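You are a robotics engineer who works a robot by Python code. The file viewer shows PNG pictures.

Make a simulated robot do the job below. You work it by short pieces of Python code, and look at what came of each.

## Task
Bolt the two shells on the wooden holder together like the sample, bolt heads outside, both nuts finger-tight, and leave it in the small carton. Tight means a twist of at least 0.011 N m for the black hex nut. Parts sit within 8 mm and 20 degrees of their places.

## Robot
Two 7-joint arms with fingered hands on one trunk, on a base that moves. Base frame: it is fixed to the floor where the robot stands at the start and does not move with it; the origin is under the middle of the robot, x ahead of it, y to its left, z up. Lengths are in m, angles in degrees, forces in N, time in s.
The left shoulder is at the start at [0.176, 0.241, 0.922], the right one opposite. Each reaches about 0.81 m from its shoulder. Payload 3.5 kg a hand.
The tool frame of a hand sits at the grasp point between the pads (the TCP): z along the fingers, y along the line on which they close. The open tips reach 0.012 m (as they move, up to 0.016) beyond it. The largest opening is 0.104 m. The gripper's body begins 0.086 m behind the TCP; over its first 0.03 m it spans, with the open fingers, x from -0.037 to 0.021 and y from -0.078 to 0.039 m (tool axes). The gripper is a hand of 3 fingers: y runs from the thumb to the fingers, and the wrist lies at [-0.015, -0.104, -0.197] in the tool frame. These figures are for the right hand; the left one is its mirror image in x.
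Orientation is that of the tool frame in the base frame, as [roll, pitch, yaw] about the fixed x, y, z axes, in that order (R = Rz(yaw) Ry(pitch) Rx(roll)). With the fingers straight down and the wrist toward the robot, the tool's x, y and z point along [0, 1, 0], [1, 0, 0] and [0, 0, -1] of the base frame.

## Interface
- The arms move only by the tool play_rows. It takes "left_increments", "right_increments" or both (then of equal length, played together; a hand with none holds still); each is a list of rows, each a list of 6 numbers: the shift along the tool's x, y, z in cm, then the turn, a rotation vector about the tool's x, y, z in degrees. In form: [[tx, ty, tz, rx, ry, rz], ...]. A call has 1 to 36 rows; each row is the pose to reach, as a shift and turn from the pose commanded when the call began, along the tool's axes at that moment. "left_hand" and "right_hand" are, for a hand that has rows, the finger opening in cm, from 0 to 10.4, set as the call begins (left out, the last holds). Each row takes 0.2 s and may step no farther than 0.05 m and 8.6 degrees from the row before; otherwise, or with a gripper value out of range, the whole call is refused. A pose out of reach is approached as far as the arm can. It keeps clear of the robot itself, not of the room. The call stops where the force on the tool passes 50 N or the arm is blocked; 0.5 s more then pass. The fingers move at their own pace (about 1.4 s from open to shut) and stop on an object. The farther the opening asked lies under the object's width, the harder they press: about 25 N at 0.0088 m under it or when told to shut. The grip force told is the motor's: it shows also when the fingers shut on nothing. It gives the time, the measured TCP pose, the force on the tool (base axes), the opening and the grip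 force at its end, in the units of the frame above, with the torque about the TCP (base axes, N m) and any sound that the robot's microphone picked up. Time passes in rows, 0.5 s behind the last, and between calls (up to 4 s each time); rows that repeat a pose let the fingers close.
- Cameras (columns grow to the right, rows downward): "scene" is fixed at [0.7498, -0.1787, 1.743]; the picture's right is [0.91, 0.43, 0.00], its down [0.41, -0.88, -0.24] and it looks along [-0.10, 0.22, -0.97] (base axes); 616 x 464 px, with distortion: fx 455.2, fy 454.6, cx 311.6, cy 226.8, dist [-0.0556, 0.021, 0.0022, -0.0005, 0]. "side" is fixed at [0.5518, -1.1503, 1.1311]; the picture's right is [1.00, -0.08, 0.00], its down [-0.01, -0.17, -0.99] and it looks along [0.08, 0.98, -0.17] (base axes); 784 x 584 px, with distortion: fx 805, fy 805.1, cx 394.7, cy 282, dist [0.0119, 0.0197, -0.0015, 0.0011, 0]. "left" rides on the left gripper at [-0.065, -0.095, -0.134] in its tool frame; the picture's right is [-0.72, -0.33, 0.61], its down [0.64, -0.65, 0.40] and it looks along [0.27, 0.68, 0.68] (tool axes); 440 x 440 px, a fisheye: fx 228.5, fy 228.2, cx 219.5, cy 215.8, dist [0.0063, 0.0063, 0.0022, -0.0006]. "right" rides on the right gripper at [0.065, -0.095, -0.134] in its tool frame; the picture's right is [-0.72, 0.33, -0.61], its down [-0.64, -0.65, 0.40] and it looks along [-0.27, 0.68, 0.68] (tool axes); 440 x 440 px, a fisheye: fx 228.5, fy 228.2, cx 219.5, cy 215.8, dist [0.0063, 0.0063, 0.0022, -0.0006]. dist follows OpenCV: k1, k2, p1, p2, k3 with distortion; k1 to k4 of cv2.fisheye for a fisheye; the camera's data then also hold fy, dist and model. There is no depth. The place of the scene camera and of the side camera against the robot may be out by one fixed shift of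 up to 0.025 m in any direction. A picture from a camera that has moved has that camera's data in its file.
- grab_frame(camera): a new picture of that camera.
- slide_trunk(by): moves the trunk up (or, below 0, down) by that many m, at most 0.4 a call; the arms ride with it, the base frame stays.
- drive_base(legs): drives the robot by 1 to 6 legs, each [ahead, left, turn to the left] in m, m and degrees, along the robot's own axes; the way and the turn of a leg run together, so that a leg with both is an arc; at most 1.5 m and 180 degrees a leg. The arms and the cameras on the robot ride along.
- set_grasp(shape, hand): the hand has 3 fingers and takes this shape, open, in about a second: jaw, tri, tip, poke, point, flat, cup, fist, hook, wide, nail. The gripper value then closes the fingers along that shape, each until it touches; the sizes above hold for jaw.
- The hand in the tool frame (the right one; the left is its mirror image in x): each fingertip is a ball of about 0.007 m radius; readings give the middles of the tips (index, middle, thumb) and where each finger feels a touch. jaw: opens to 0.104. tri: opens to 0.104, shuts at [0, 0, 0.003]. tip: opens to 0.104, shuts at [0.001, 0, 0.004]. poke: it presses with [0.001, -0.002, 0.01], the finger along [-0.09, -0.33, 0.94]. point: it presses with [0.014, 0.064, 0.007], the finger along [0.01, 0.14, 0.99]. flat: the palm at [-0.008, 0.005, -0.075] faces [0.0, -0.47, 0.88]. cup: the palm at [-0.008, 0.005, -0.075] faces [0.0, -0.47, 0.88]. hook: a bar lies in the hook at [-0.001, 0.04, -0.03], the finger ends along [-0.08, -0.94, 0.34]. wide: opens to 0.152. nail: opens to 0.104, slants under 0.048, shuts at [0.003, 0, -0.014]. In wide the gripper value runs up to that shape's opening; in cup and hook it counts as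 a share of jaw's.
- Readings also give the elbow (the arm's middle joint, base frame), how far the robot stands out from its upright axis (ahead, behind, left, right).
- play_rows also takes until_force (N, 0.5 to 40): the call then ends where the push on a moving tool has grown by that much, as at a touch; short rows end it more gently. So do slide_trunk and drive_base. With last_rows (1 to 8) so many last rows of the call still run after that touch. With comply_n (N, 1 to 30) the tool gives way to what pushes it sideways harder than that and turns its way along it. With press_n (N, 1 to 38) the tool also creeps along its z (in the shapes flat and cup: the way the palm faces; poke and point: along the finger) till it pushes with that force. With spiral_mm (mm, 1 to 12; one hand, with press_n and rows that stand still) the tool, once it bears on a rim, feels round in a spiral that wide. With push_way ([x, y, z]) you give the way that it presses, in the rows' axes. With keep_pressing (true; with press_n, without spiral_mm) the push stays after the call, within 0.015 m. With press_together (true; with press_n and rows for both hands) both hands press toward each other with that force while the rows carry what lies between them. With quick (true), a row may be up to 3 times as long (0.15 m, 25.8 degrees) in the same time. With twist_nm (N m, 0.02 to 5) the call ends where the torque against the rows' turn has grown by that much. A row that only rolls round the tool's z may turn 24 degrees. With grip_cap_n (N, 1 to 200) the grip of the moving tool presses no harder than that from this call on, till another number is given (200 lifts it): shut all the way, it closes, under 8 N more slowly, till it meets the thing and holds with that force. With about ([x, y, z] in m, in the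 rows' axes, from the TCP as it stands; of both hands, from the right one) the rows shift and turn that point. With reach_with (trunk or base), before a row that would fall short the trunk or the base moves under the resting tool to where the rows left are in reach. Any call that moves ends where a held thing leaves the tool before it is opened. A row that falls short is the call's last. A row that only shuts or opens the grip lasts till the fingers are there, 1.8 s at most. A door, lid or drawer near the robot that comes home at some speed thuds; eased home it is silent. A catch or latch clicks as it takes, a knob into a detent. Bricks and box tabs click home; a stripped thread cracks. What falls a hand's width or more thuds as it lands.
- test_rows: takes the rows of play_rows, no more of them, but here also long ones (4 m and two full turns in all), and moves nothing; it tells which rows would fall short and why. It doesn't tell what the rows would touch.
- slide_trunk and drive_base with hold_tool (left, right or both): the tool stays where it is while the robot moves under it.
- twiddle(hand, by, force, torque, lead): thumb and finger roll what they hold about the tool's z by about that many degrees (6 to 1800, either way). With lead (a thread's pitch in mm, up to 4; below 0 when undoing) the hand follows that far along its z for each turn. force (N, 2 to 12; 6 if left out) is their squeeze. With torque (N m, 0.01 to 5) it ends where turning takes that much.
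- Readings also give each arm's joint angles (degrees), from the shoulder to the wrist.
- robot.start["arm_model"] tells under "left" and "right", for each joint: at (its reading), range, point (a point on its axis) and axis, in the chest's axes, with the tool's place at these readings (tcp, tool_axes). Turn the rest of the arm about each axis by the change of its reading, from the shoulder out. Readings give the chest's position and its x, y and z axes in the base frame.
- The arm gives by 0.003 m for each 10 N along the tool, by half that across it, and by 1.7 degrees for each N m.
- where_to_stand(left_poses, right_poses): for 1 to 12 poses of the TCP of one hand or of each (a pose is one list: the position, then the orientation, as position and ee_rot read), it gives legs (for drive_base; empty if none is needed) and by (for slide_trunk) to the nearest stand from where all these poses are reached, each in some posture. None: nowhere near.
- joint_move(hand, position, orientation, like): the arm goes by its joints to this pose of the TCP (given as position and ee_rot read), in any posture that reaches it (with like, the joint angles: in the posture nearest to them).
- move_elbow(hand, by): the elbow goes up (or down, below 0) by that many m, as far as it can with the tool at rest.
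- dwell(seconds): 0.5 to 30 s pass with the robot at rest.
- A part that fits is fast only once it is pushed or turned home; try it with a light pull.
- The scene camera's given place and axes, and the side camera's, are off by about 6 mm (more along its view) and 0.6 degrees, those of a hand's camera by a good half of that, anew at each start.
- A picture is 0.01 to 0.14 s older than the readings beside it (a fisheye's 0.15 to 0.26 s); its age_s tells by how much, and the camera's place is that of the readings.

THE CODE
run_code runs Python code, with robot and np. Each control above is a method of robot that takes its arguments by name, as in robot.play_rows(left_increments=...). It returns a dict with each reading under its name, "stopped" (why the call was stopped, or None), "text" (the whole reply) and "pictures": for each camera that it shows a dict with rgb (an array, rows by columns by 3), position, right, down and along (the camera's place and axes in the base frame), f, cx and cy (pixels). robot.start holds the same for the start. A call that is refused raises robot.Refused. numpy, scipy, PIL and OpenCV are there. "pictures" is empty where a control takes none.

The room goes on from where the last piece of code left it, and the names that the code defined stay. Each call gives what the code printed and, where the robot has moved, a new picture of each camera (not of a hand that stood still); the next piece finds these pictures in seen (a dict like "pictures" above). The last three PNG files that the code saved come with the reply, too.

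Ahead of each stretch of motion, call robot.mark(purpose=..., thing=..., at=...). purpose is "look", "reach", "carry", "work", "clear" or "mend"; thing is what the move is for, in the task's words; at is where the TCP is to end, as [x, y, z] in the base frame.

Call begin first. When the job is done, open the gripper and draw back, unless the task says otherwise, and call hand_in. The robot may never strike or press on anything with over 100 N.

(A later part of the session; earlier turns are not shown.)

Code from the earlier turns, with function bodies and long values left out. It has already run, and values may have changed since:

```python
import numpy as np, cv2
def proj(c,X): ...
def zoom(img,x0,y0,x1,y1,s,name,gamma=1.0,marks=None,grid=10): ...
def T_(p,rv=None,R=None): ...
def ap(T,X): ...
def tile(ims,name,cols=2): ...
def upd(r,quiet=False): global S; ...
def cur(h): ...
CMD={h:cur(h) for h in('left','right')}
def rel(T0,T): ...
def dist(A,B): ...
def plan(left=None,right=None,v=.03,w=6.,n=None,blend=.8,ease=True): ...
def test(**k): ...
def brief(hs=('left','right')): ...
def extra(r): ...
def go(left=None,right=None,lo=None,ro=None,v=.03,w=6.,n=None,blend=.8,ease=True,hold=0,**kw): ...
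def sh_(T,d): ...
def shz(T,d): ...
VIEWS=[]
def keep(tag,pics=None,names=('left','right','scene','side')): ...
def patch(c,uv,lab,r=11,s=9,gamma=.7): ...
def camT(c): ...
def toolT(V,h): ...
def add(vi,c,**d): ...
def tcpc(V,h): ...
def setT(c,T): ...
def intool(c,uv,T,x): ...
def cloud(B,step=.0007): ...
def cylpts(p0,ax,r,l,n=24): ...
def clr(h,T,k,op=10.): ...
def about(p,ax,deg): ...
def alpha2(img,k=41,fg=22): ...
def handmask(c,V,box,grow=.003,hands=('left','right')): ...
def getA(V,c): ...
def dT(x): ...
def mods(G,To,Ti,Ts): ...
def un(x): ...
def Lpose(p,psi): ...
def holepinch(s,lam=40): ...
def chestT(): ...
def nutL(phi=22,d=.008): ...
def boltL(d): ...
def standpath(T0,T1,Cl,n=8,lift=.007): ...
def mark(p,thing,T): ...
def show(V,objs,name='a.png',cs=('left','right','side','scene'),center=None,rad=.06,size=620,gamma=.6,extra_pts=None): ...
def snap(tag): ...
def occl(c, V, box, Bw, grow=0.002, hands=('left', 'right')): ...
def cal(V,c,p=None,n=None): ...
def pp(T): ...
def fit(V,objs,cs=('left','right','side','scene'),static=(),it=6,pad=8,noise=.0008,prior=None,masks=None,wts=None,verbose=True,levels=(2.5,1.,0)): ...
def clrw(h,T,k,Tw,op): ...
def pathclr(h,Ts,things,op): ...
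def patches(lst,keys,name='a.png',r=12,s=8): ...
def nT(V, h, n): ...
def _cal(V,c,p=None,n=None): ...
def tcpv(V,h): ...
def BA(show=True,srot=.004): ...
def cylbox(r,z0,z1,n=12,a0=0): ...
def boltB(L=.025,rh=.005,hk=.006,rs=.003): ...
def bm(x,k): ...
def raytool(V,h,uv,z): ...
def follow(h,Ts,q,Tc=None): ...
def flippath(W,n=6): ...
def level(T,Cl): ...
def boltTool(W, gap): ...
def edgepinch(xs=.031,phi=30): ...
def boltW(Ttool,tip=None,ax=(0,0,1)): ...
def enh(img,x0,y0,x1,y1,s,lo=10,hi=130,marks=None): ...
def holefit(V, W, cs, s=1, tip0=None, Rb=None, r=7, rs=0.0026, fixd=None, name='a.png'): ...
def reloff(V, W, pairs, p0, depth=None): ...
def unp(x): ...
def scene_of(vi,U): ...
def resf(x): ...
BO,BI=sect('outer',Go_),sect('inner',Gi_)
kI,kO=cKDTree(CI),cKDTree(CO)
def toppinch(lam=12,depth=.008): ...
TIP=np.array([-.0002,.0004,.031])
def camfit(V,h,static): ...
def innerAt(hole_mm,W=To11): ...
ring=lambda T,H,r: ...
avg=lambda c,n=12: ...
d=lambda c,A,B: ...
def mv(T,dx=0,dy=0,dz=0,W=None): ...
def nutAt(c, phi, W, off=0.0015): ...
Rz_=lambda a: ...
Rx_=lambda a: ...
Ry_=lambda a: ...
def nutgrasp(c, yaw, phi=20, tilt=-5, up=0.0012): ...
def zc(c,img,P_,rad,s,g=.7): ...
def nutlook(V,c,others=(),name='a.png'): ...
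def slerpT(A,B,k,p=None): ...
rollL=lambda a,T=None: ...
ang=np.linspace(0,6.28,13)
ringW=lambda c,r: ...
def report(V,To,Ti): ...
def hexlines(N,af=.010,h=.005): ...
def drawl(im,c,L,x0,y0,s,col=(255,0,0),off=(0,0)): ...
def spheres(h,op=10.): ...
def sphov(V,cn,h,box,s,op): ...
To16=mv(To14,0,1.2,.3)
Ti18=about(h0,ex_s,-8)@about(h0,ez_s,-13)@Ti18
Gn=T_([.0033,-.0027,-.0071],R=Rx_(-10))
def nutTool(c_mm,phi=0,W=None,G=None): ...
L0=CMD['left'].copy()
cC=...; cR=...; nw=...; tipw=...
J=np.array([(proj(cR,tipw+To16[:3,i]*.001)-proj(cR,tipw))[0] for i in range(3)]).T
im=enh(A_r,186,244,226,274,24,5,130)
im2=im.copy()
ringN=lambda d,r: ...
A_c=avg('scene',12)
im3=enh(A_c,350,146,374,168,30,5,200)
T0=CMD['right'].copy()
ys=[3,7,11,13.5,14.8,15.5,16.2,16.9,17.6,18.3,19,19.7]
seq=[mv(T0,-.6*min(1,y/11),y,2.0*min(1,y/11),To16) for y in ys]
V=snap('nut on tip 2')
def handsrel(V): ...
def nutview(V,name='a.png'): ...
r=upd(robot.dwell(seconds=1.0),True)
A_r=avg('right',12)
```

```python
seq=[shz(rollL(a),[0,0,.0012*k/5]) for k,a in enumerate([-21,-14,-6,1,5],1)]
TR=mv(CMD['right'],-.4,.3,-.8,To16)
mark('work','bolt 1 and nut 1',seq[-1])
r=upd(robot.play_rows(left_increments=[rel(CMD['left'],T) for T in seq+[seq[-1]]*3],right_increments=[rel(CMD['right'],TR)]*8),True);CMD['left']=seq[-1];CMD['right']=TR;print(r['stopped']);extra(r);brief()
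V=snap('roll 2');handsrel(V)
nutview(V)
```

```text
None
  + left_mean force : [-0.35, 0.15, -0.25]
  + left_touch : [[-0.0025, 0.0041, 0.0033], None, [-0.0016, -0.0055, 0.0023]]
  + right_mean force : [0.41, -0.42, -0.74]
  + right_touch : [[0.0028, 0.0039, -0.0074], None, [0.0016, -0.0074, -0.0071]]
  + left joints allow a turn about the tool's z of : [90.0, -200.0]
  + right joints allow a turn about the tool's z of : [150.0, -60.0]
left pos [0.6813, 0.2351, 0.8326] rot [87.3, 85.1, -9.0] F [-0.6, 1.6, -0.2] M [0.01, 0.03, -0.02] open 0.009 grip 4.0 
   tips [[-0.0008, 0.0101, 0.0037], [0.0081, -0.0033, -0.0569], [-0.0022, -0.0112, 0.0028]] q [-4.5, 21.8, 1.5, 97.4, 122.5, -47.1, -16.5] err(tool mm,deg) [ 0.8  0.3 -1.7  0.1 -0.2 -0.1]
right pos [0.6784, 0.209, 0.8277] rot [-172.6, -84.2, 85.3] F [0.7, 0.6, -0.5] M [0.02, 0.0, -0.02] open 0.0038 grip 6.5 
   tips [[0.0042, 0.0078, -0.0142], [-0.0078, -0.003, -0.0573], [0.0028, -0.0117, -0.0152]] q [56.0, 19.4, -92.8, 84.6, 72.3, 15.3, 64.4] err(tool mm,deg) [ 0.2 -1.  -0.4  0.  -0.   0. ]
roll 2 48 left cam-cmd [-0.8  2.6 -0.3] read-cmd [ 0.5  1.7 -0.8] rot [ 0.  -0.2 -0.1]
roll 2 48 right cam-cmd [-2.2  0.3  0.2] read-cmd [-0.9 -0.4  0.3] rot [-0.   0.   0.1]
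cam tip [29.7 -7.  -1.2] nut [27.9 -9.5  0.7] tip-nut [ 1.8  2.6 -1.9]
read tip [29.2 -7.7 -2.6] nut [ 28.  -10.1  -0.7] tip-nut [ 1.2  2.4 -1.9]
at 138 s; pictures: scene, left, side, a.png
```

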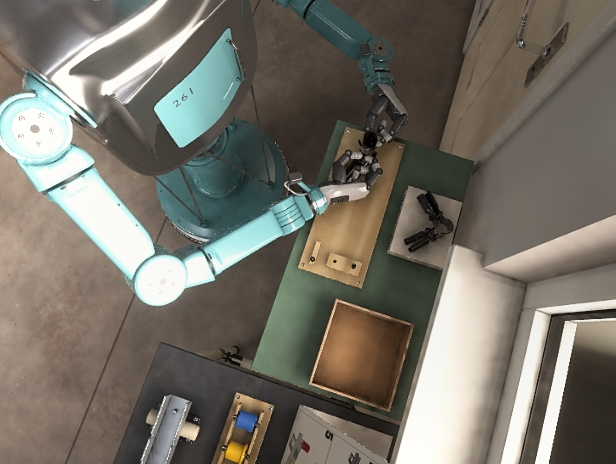

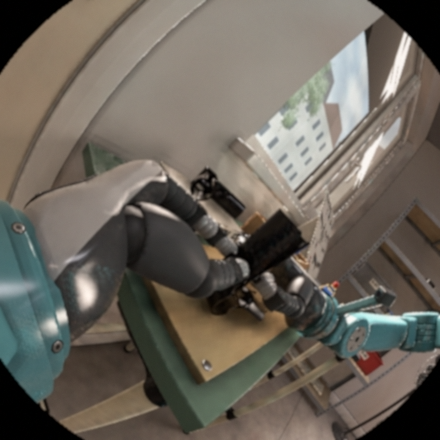

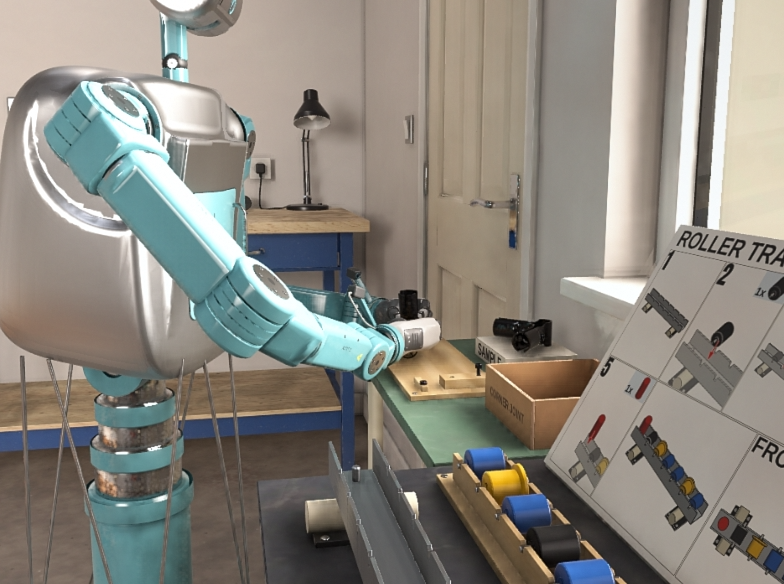

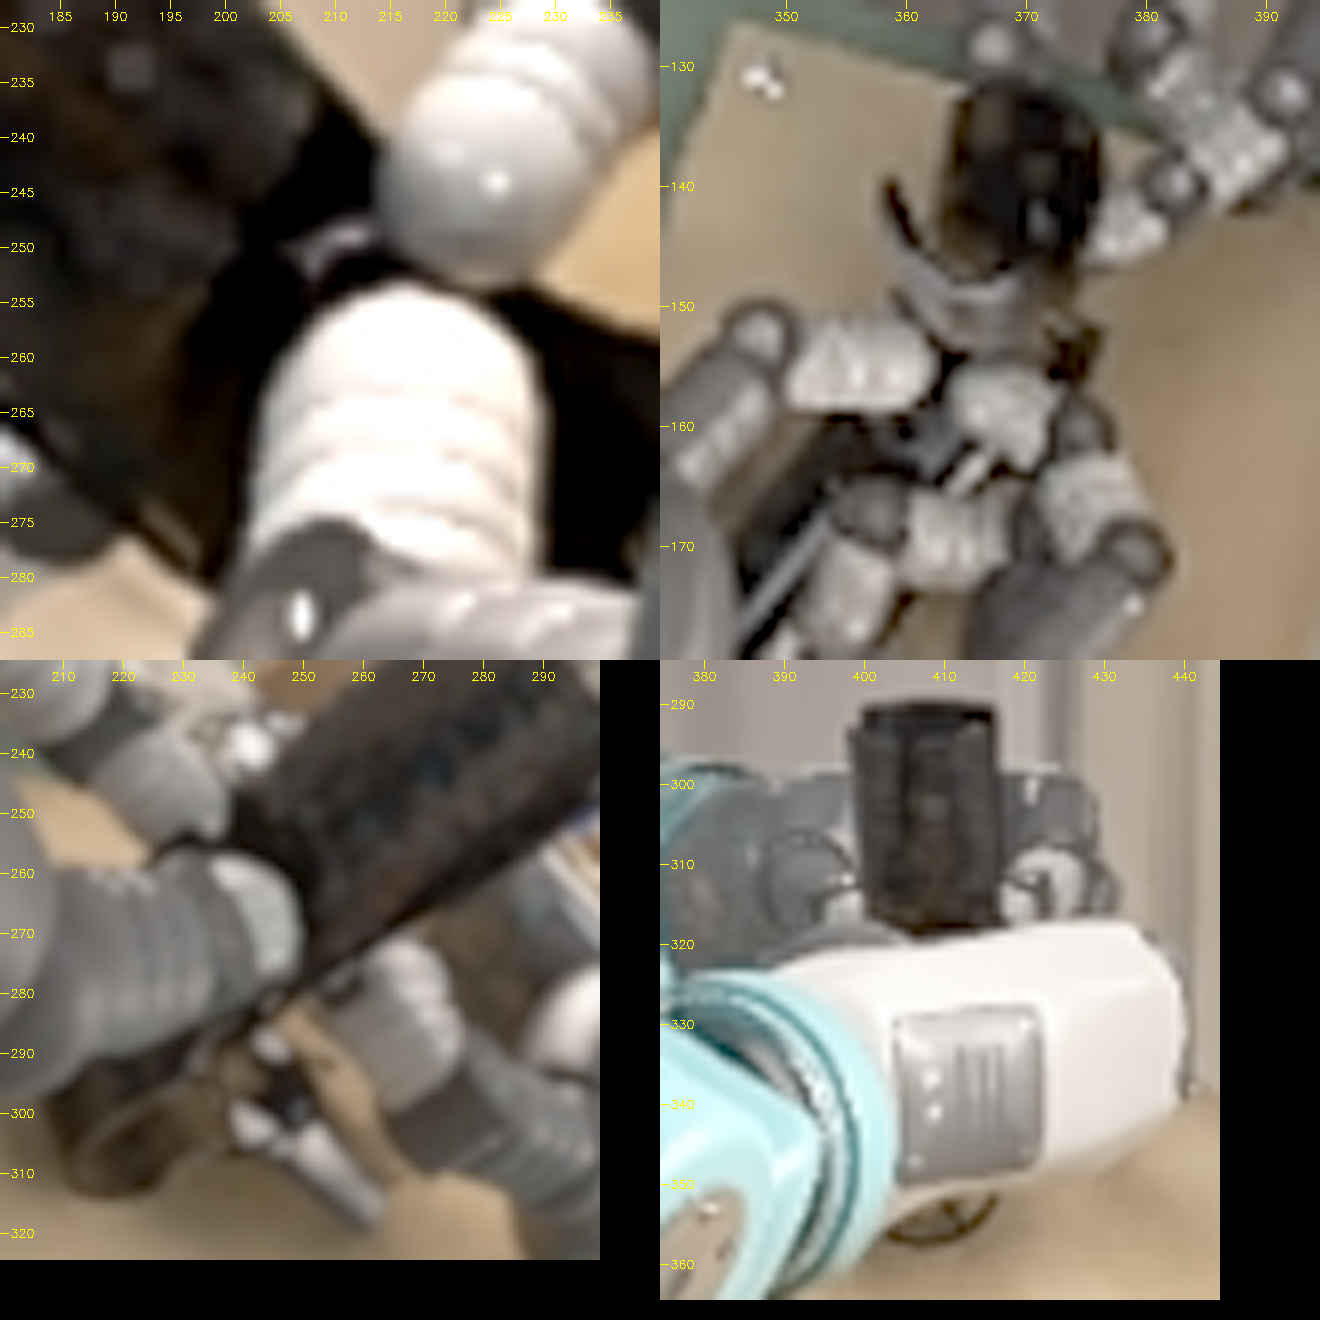

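```python
Lb=shz(L0,[0,0,.0012])
seq=[shz(rollL(a,Lb),[0,0,z/1000]) for a,z in [(9,1),(16,1.6),(23,1.8),(30,1.8),(33,1.8),(33,-.5),(33,-3.2)]]
mark('work','bolt 1 and nut 1',seq[-1])
r=upd(robot.play_rows(left_increments=[rel(CMD['left'],T) for T in seq+[seq[-1]]*5]),True);CMD['left']=seq[-1];print(r['stopped']);extra(r);brief()
V=snap('pull 2');handsrel(V)
nutview(V)
```

```text
stopped in row 10 (right hand): the held thing left the tool; the commanded pose is now the measured one
  + left_mean force : [-0.77, 0.18, -0.69]
  + left_touch : [[-0.0017, 0.0057, 0.0053], None, [-0.0009, -0.0055, 0.0027]]
  + right_mean force : [-0.27, 0.4, -0.18]
  + left joints allow a turn about the tool's z of : [60.0, -220.0]
  + stopped in row 10 (right hand) : the held thing left the tool; the commanded pose is now the measured one
STOPPED: stopped in row 10 (right hand): the held thing left the tool; the commanded pose is now the measured one
left pos [0.6808, 0.2387, 0.8327] rot [90.3, 57.1, -6.2] F [0.8, -0.7, -0.1] M [0.02, 0.02, 0.01] open 0.0059 grip 4.3 
   tips [[-0.0009, 0.0092, 0.0047], [0.0076, -0.0018, -0.0568], [-0.0003, -0.0106, 0.0029]] q [3.6, 12.1, 8.7, 81.6, 129.4, -69.5, -49.6] err(tool mm,deg) [ 0.3 -0.8 -2.1  0.3  0.  -0.1]
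right pos [0.6784, 0.2094, 0.8282] rot [-173.6, -84.2, 86.3] F [0.6, -0.3, -0.7] M [0.0, 0.0, 0.01] open 0.0 grip 6.7 
   tips [[0.0043, 0.0038, -0.0139], [-0.0078, -0.003, -0.0573], [0.0031, -0.007, -0.0168]] q [56.0, 19.4, -92.7, 84.6, 72.4, 15.2, 64.3] err(tool mm,deg) [ 0.8 -0.9 -0.  -0.  -0.  -0.1]
pull 2 49 left cam-cmd [ 0.6  2.1 -0.3] read-cmd [-0.3  2.1 -0.7] rot [ 0.1 -0.  -0.2]
pull 2 49 right cam-cmd [-2.3  0.8  0.7] read-cmd [-0.9  0.   0.8] rot [0.  0.  0.1]
cam tip [29.6 -4.1 -2.4] nut [28.4 -9.1  0.8] tip-nut [ 1.2  5.  -3.2]
read tip [29.2 -4.2 -1.4] nut [28.5 -9.7 -0.6] tip-nut [ 0.7  5.5 -0.8]
at 140 s; pictures: scene, right, left, side, a.png
```

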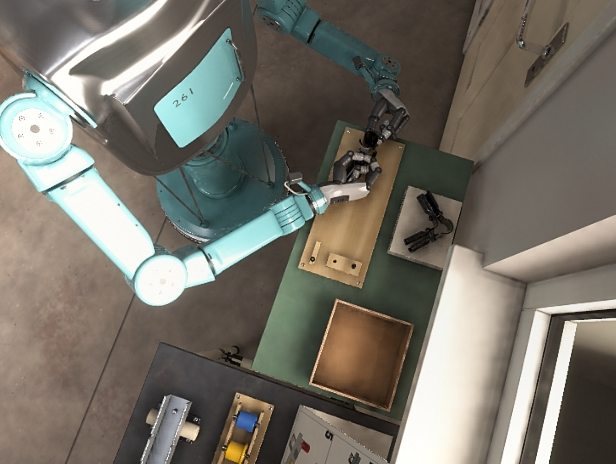

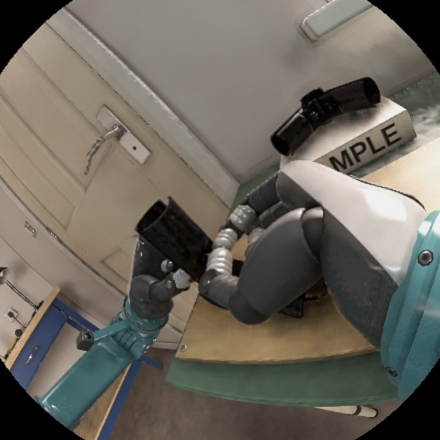

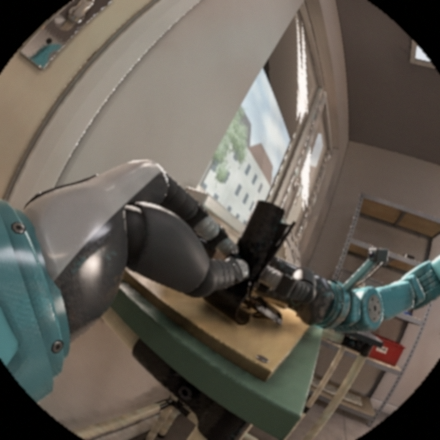

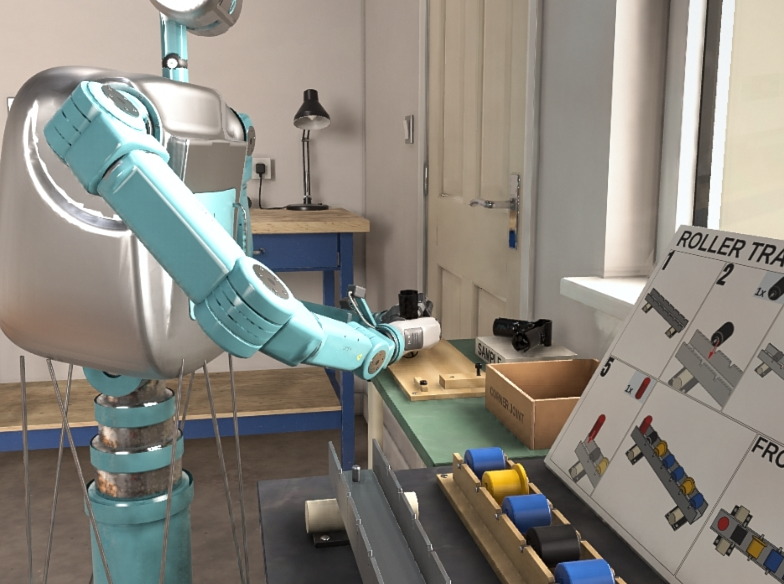

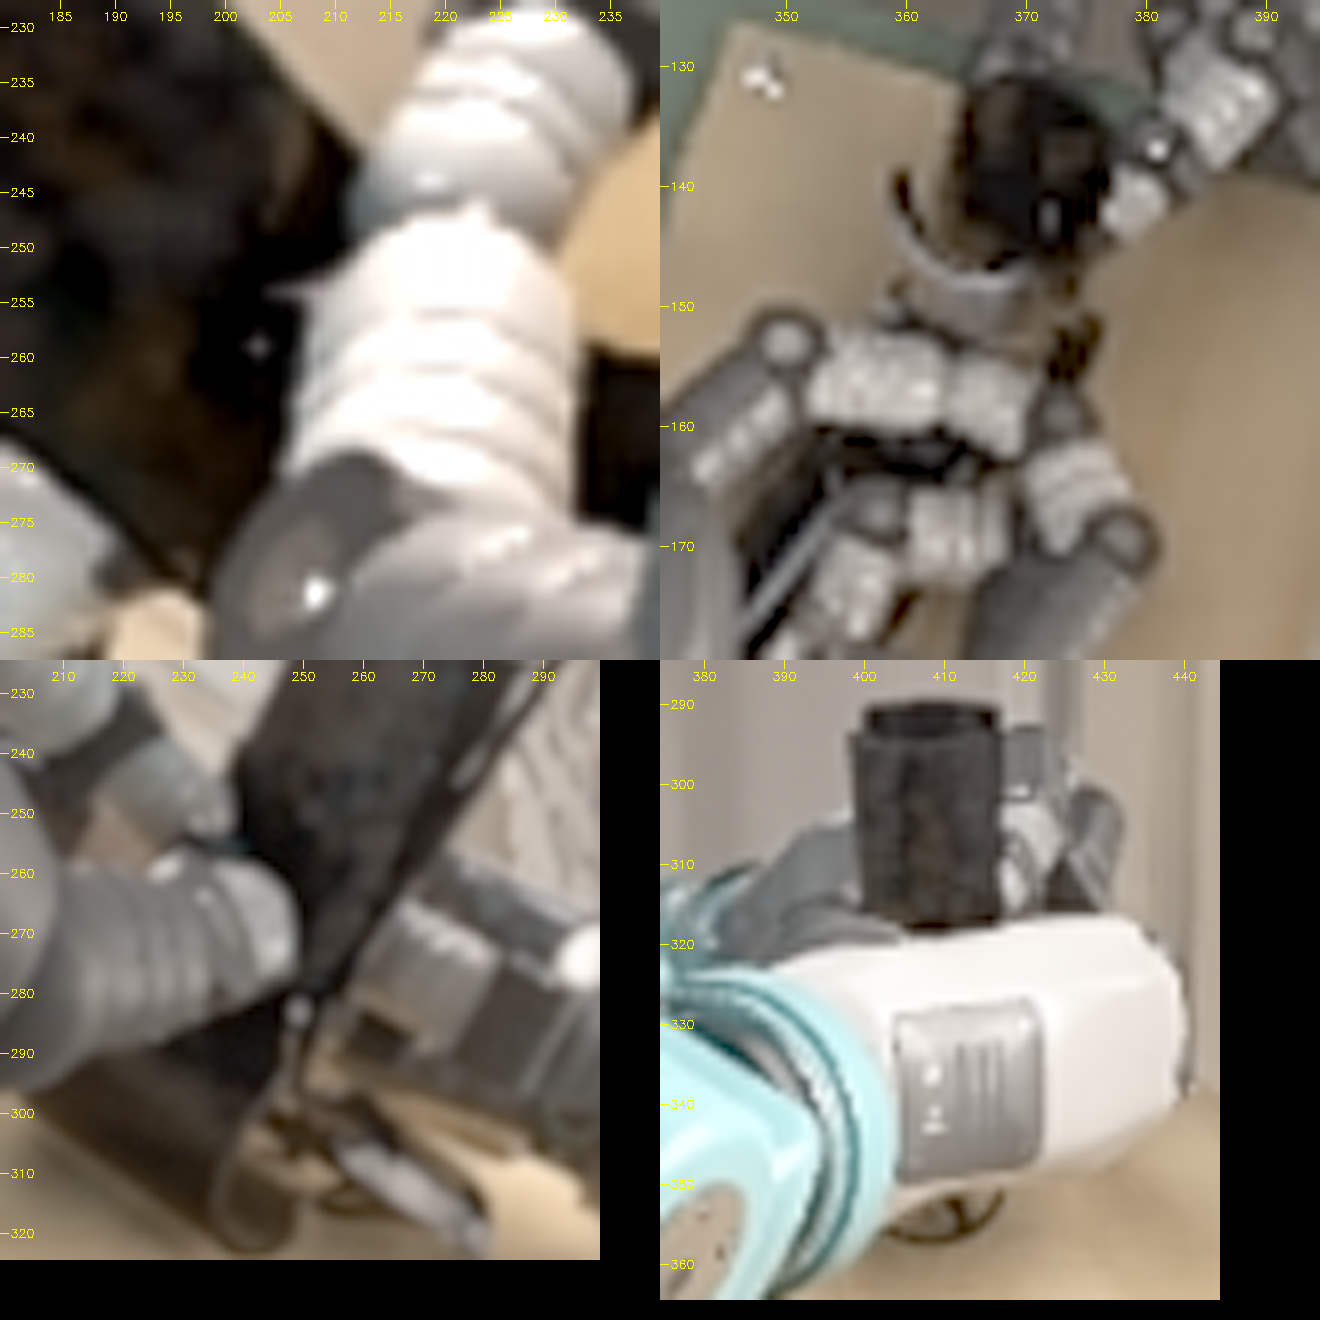

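```python
print(r['text'][-600:])
A_r=avg('right',16);A_l=avg('left',12)
tile([enh(VIEWS[48]['right']['rgb'],186,238,222,272,22,0,70),enh(A_r,186,238,222,272,22,0,70)],'a.png')
tile([zoom(A_l,215,235,305,335,8,None,.45),zoom(avg('scene',8),300,110,420,290,5,None,.7)],'b.png')
```

```text
38, -0.0139], [-0.0078, -0.003, -0.0573], [0.0031, -0.007, -0.0168]]
right_joint angles: [56.0, 19.4, -92.7, 84.6, 72.4, 15.2, 64.3]
right_elbow: [0.4417, -0.2086, 0.9427]
left joints allow a turn about the tool's z of: [60.0, -220.0]
trunk travel left (down, up): [-0.246, 0.508]
robot x, y, heading: [0.2153, 0.16, -11.8]
stands out: [0.501, 0.24, 0.422, 0.376]
chest position: [0.2807, 0.1449, 1.1517]
chest axes: [[0.9635, -0.2027, -0.1751], [0.2059, 0.9786, 0.0], [0.1713, -0.0361, 0.9846]]
stopped in row 10 (right hand): the held thing left the tool; the commanded pose is now the measured one
at 140 s; pictures: a.png, b.png
```

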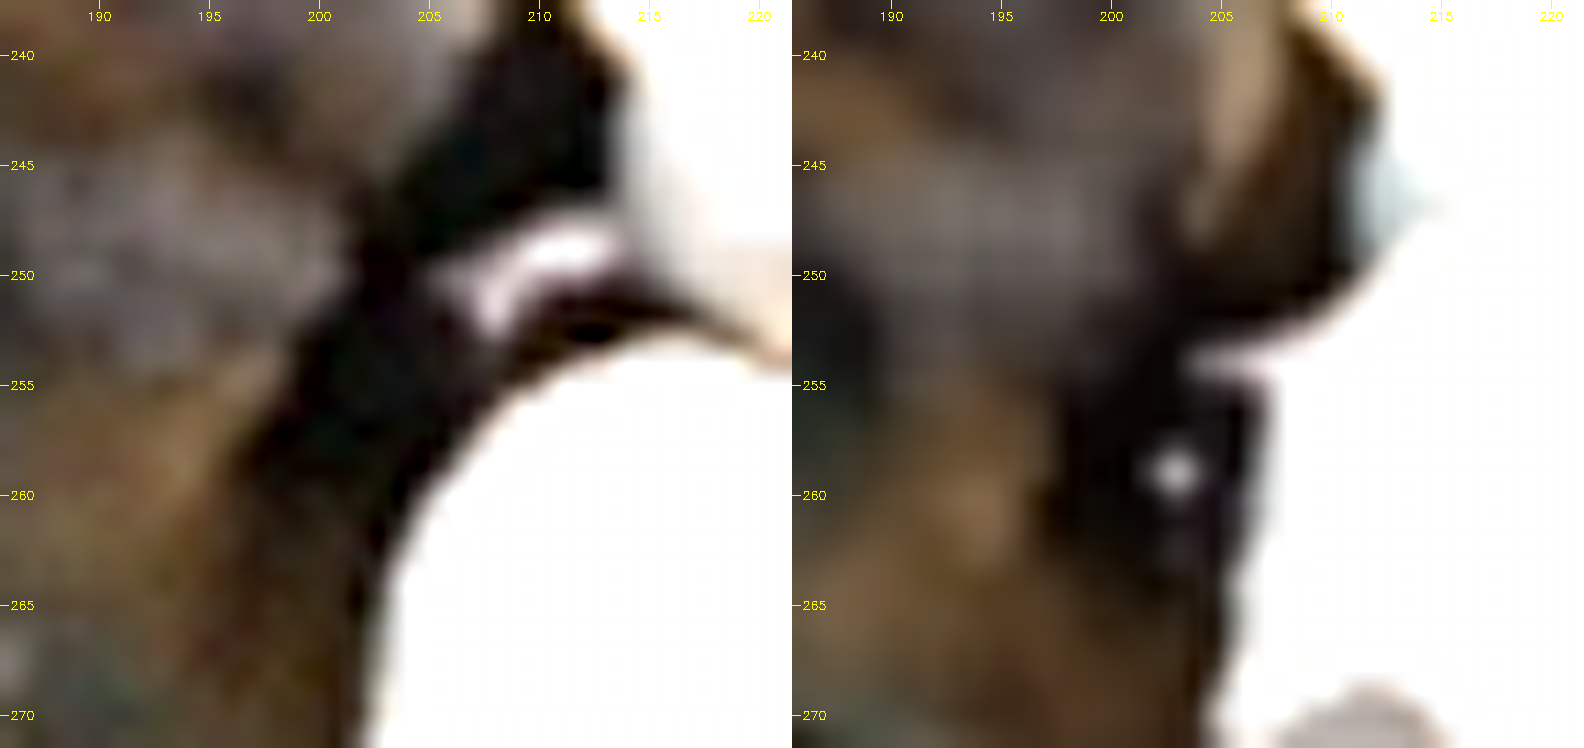

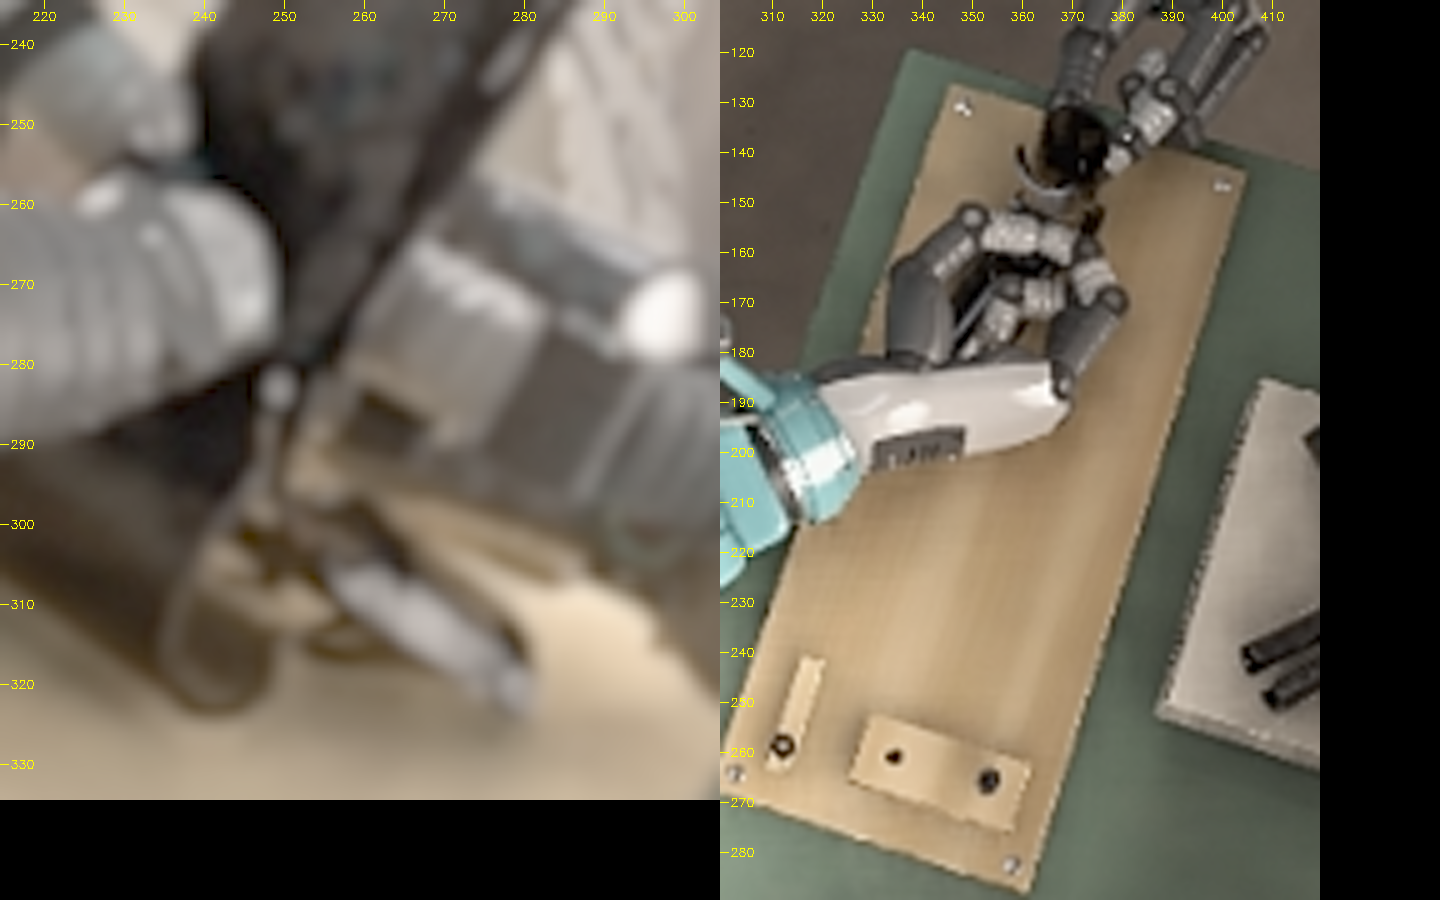

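```python
CMD['right']=cur('right')
mark('reach','nut 1',CMD['right'])
r=go(right=[CMD['right']],n=1,hold=1,ro=2.2)
V=snap('nut on bolt?');handsrel(V)
A_r=avg('right',16)
tile([enh(A_r,186,238,230,280,18,0,120),zoom(avg('scene',8),345,135,385,175,18,None,.55)],'a.png')
```

```text
t 141.1
  + left_mean force : [-0.07, 0.06, -0.39]
  + left_touch : [[-0.0022, 0.0049, 0.0053], None, [-0.0009, -0.0049, 0.0029]]
  + right_mean force : [-0.24, 0.01, -0.09]
  + right joints allow a turn about the tool's z of : [140.0, -60.0]
right pos [0.6783, 0.2095, 0.8281] rot [-173.6, -84.2, 86.3] F [-0.4, -0.9, -0.2] M [0.04, -0.02, 0.0] open 0.0221 grip 0.1 
   tips [[0.0013, 0.0183, -0.0129], [-0.0092, -0.0037, -0.0469], [0.0018, -0.0187, -0.0148]] q [56.0, 19.3, -92.7, 84.6, 72.4, 15.2, 64.3] err(tool mm,deg) [-0.1 -0.1  0.1  0.  -0.  -0. ]
nut on bolt? 50 left cam-cmd [ 0.6  2.1 -0.3] read-cmd [-0.3  2.1 -0.7] rot [ 0.1 -0.1 -0.2]
nut on bolt? 50 right cam-cmd [-1.3  0.8 -0.2] read-cmd [-0.1  0.1 -0.1] rot [0.  0.  0.2]
cam tip [29.6 -4.1 -2.4] nut [28.3 -9.1  0.8] tip-nut [ 1.4  5.  -3.2]
read tip [29.2 -4.2 -1.4] nut [28.4 -9.6 -0.5] tip-nut [ 0.8  5.4 -0.9]
at 141 s; pictures: scene, right, side, a.png
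```

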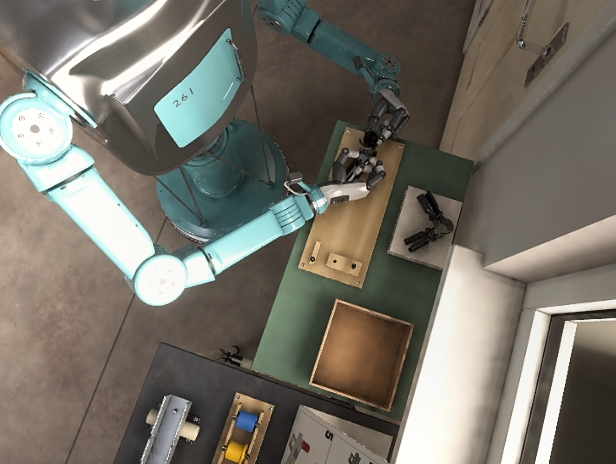

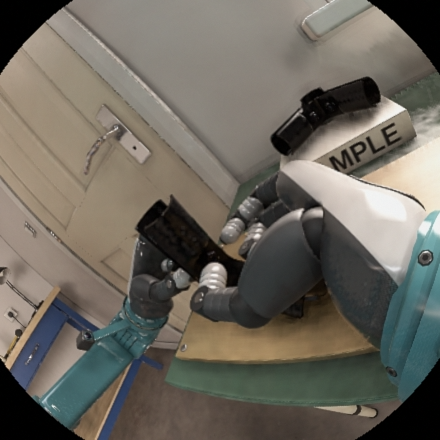

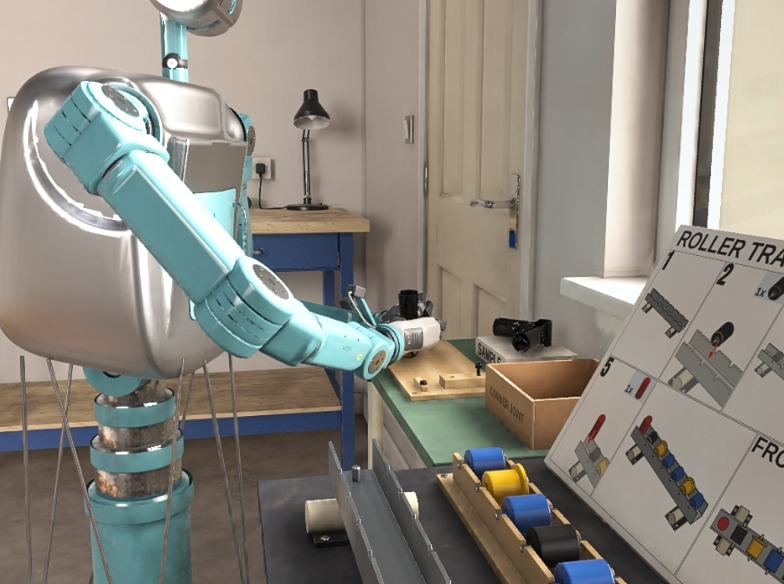

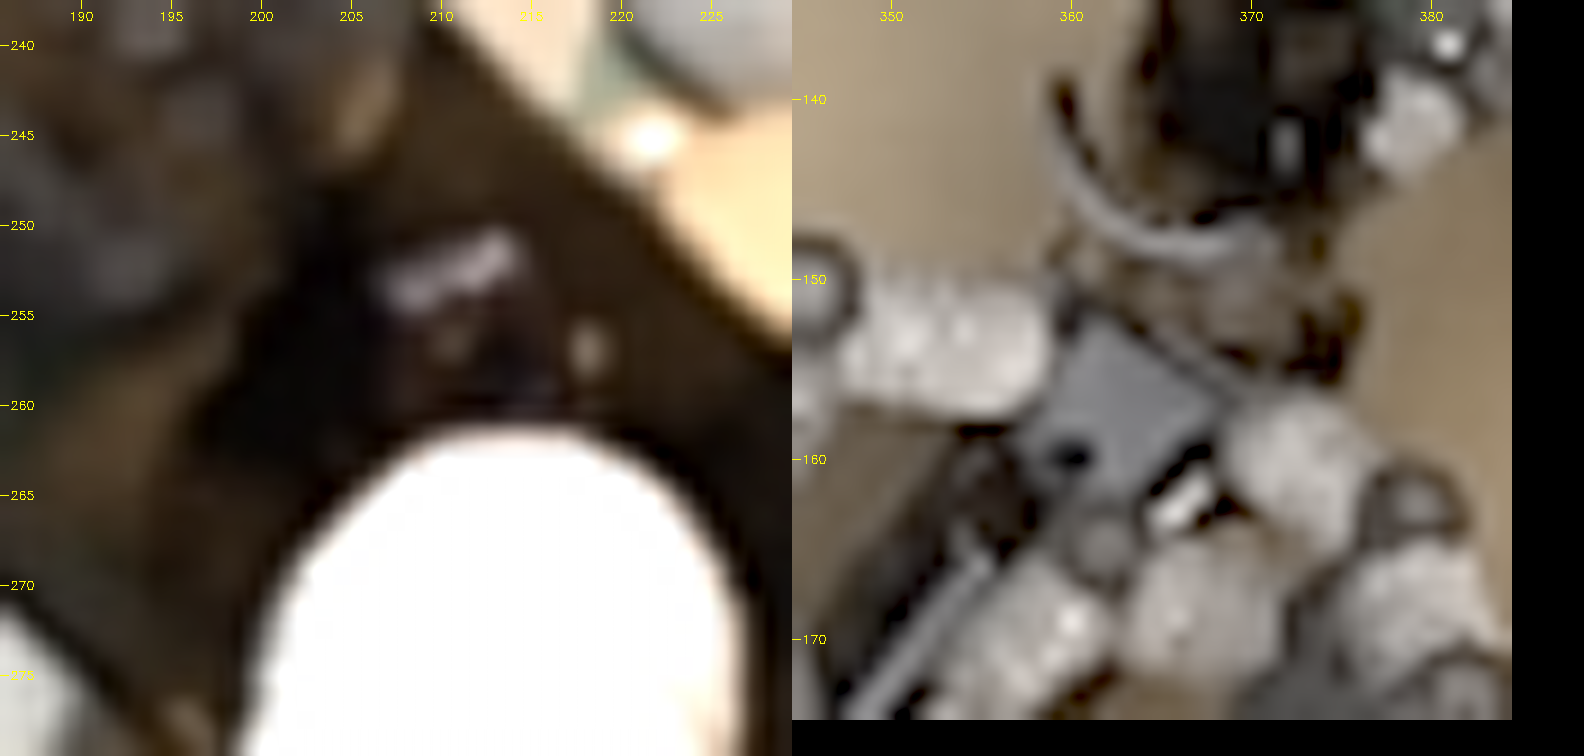

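```python
nw=ap(CMD['right'],[.0033,-.00225,-.0045]);print(ap(np.linalg.inv(To16),nw)*1000)
Gn=T_([.0030,-.0015,-.0098],R=Rx_(-2))
TR=nutTool(ap(np.linalg.inv(To16),nw)*1000,6)
print(rel(CMD['right'],TR),clrw('right',TR,kI,Ti18,20))
mark('reach','nut 1',TR)
r=go(right=[TR],n=4,hold=1,ro=1.8)
V=snap('at nut on bolt');handsrel(V)
cR=cal(V,'right');print(proj(cR,(tcpc(V,'right')@Gn)[:3,3]))
A_r=avg('right',12)
im=enh(A_r,190,234,234,276,18,0,120);drawl(im,cR,hexlines(tcpc(V,'right')@Gn),190,234,18)
tile([im,zoom(avg('scene',8),345,130,385,175,16,None,.55)],'a.png')
```

```text
[28.1860414  -7.058725   -0.62844686]
[0.03265582251316124, 0.05953391906572403, 0.5005403142506817, -7.967544850321072, 0.1536484843135245, -0.016614306043561993] -1.6
t 142.4
  + left_touch : [[-0.0022, 0.0059, 0.0059], None, [-0.0016, -0.0049, 0.0033]]
  + right joints allow a turn about the tool's z of : [0.0, 0.0]
right pos [0.6764, 0.2135, 0.8273] rot [179.7, -84.5, 84.9] F [0.1, 0.0, -0.5] M [0.01, 0.04, -0.03] open 0.0175 grip 0.1 
   tips [[0.0037, 0.0159, -0.0132], [-0.0092, -0.0037, -0.0469], [0.0029, -0.0169, -0.0149]] q [29.8, 13.4, -60.7, 88.5, 74.6, -2.4, 35.6] err(tool mm,deg) [-0.8 -2.3 -1.1 -0.1  0.1  0.1]
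at nut on bolt 51 left cam-cmd [ 0.5  2.3 -0.3] read-cmd [-0.3  2.2 -0.7] rot [ 0.1 -0.1 -0.2]
at nut on bolt 51 right cam-cmd [-0.9  0.1 -1.3] read-cmd [-2.4 -0.9 -0.7] rot [-0.1  0.1  0.1]
cam tip [29.7 -3.9 -2.3] nut [26.8 -7.1  0.3] tip-nut [ 2.8  3.1 -2.6]
read tip [29.2 -4.1 -1.4] nut [27.5 -8.3  1.6] tip-nut [ 1.7  4.2 -3. ]
[[217.01580289 256.41595901]]
at 142 s; pictures: scene, right, side, a.png
```

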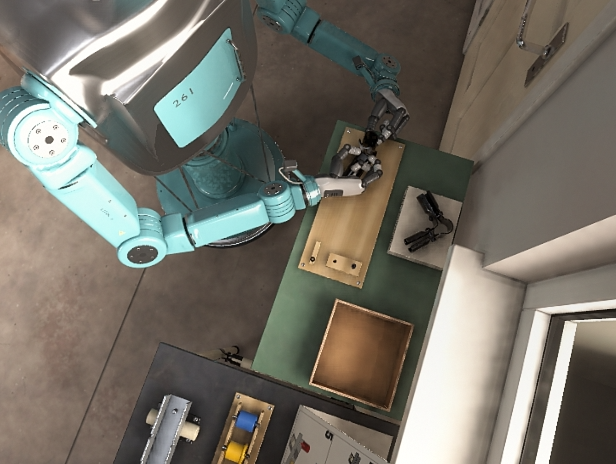

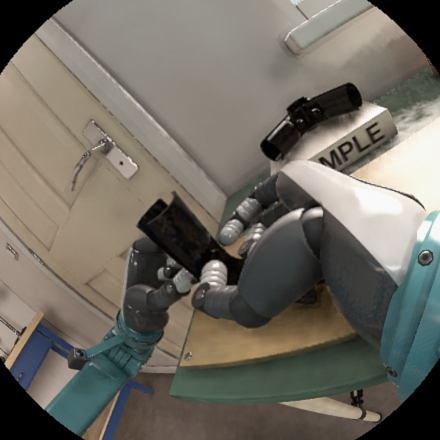

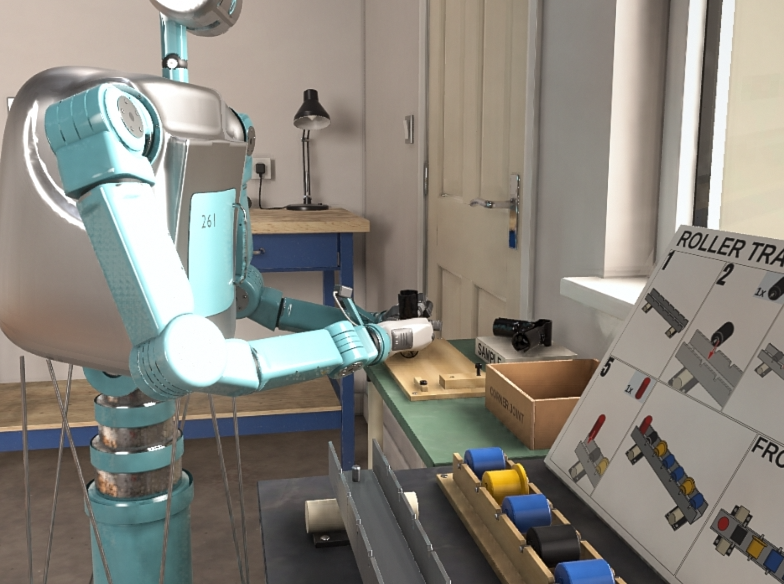

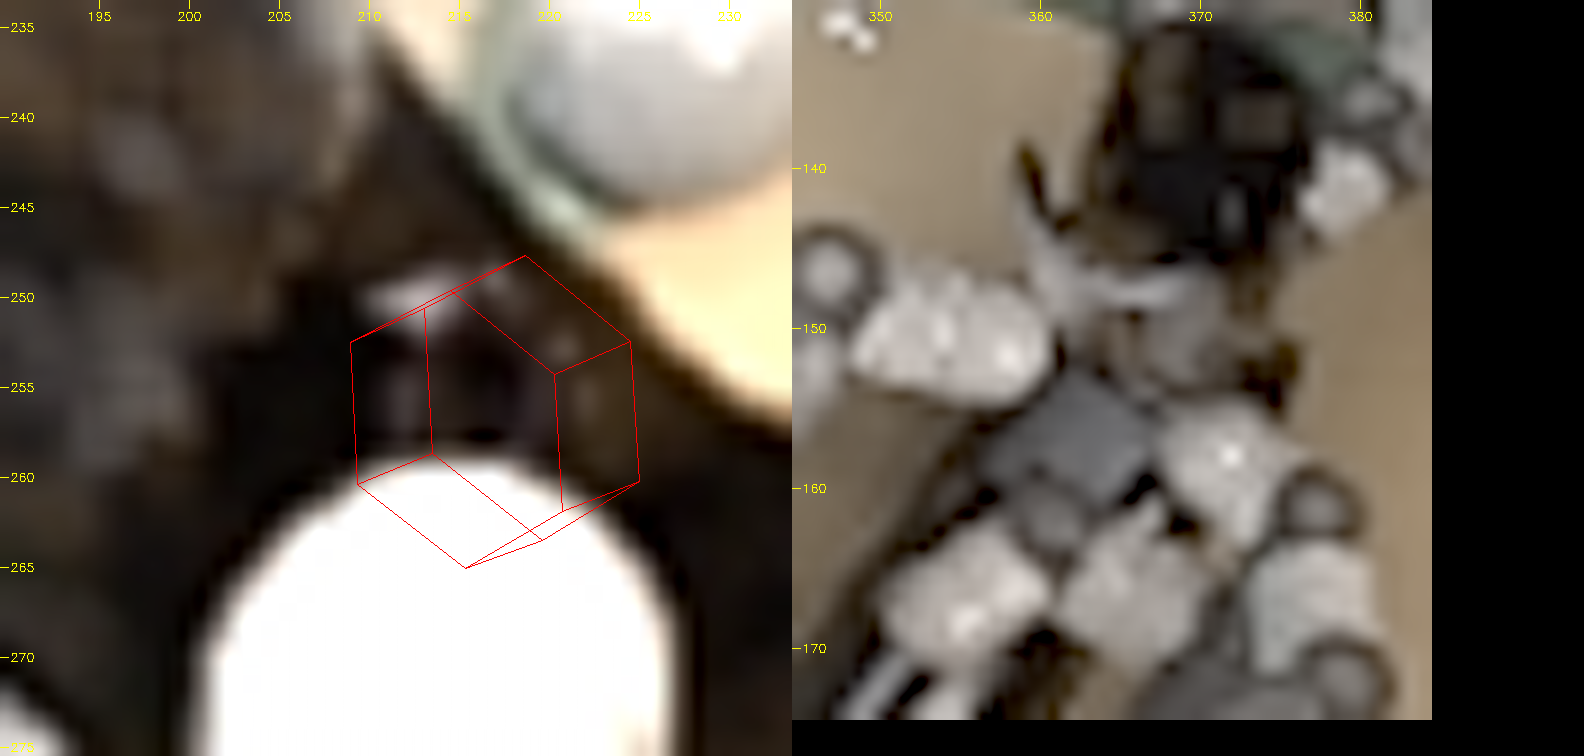

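```python
TR=mv(CMD['right'],1.6,2.0,-.4,To16)
mark('reach','nut 1',TR)
r=go(right=[TR],n=1)
r=go(right=[TR],n=1,hold=3,ro=0,grip_cap_n=7);brief(['left'])
V=snap('nut regripped');handsrel(V)
nutview(V)
```

```text
t 143.1
  + left_touch : [[-0.0027, 0.0062, 0.0044], None, [-0.0011, -0.0051, 0.0023]]
  + right joints allow a turn about the tool's z of : [0.0, 0.0]
right pos [0.6788, 0.2152, 0.8294] rot [179.7, -84.6, 84.9] F [0.1, -0.3, 0.3] M [-0.01, 0.0, 0.0] open 0.0176 grip 0.1 
   tips [[0.0031, 0.016, -0.0124], [-0.0092, -0.0037, -0.0469], [0.0029, -0.0169, -0.0149]] q [29.1, 12.7, -59.6, 88.5, 73.7, -3.4, 35.5] err(tool mm,deg) [-0.3 -0.5 -1.2 -0.1  0.2  0.1]
t 144.4
  + left_mean force : [-0.37, 1.15, -0.68]
  + left_touch : [[-0.0018, 0.0058, 0.0041], None, [-0.0014, -0.0062, 0.0032]]
  + right_mean force : [0.32, -1.19, 0.06]
  + right_touch : [[0.0066, 0.0093, -0.007], None, [0.003, -0.0096, -0.0096]]
  + right joints allow a turn about the tool's z of : [0.0, 0.0]
right pos [0.6788, 0.2148, 0.8293] rot [179.7, -84.6, 84.8] F [0.5, -2.0, -0.4] M [0.0, 0.05, 0.01] open 0.0133 grip 4.7 
   tips [[0.003, 0.0129, -0.0134], [-0.0083, -0.0051, -0.0542], [0.003, -0.0149, -0.0158]] q [29.1, 12.8, -59.6, 88.6, 73.8, -3.3, 35.5] err(tool mm,deg) [-0.5 -0.5 -1.6 -0.2  0.2  0.2]
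left pos [0.6808, 0.2392, 0.8327] rot [90.3, 57.1, -6.2] F [0.0, 1.6, -0.6] M [0.02, -0.01, -0.02] open 0.0065 grip 4.2 
   tips [[-0.0009, 0.0092, 0.0047], [0.0076, -0.0018, -0.0568], [-0.0003, -0.0106, 0.0029]] q [3.6, 12.1, 8.8, 81.6, 129.4, -69.5, -49.6] err(tool mm,deg) [ 0.2 -0.9 -2.6  0.3  0.  -0.1]
nut regripped 52 left cam-cmd [-0.   2.3 -0.3] read-cmd [-0.3  2.6 -0.7] rot [ 0.3 -0.1 -0.1]
nut regripped 52 right cam-cmd [ 0.3 -0.9  0.1] read-cmd [-0.6 -1.6 -0.3] rot [-0.2  0.2  0.1]
cam tip [29.6 -4.  -1.7] nut [29.9 -5.9 -1.4] tip-nut [-0.3  1.9 -0.3]
read tip [29.2 -3.7 -1.4] nut [29.4 -6.7 -0.6] tip-nut [-0.2  3.  -0.8]
at 144 s; pictures: scene, right, side, a.png
```

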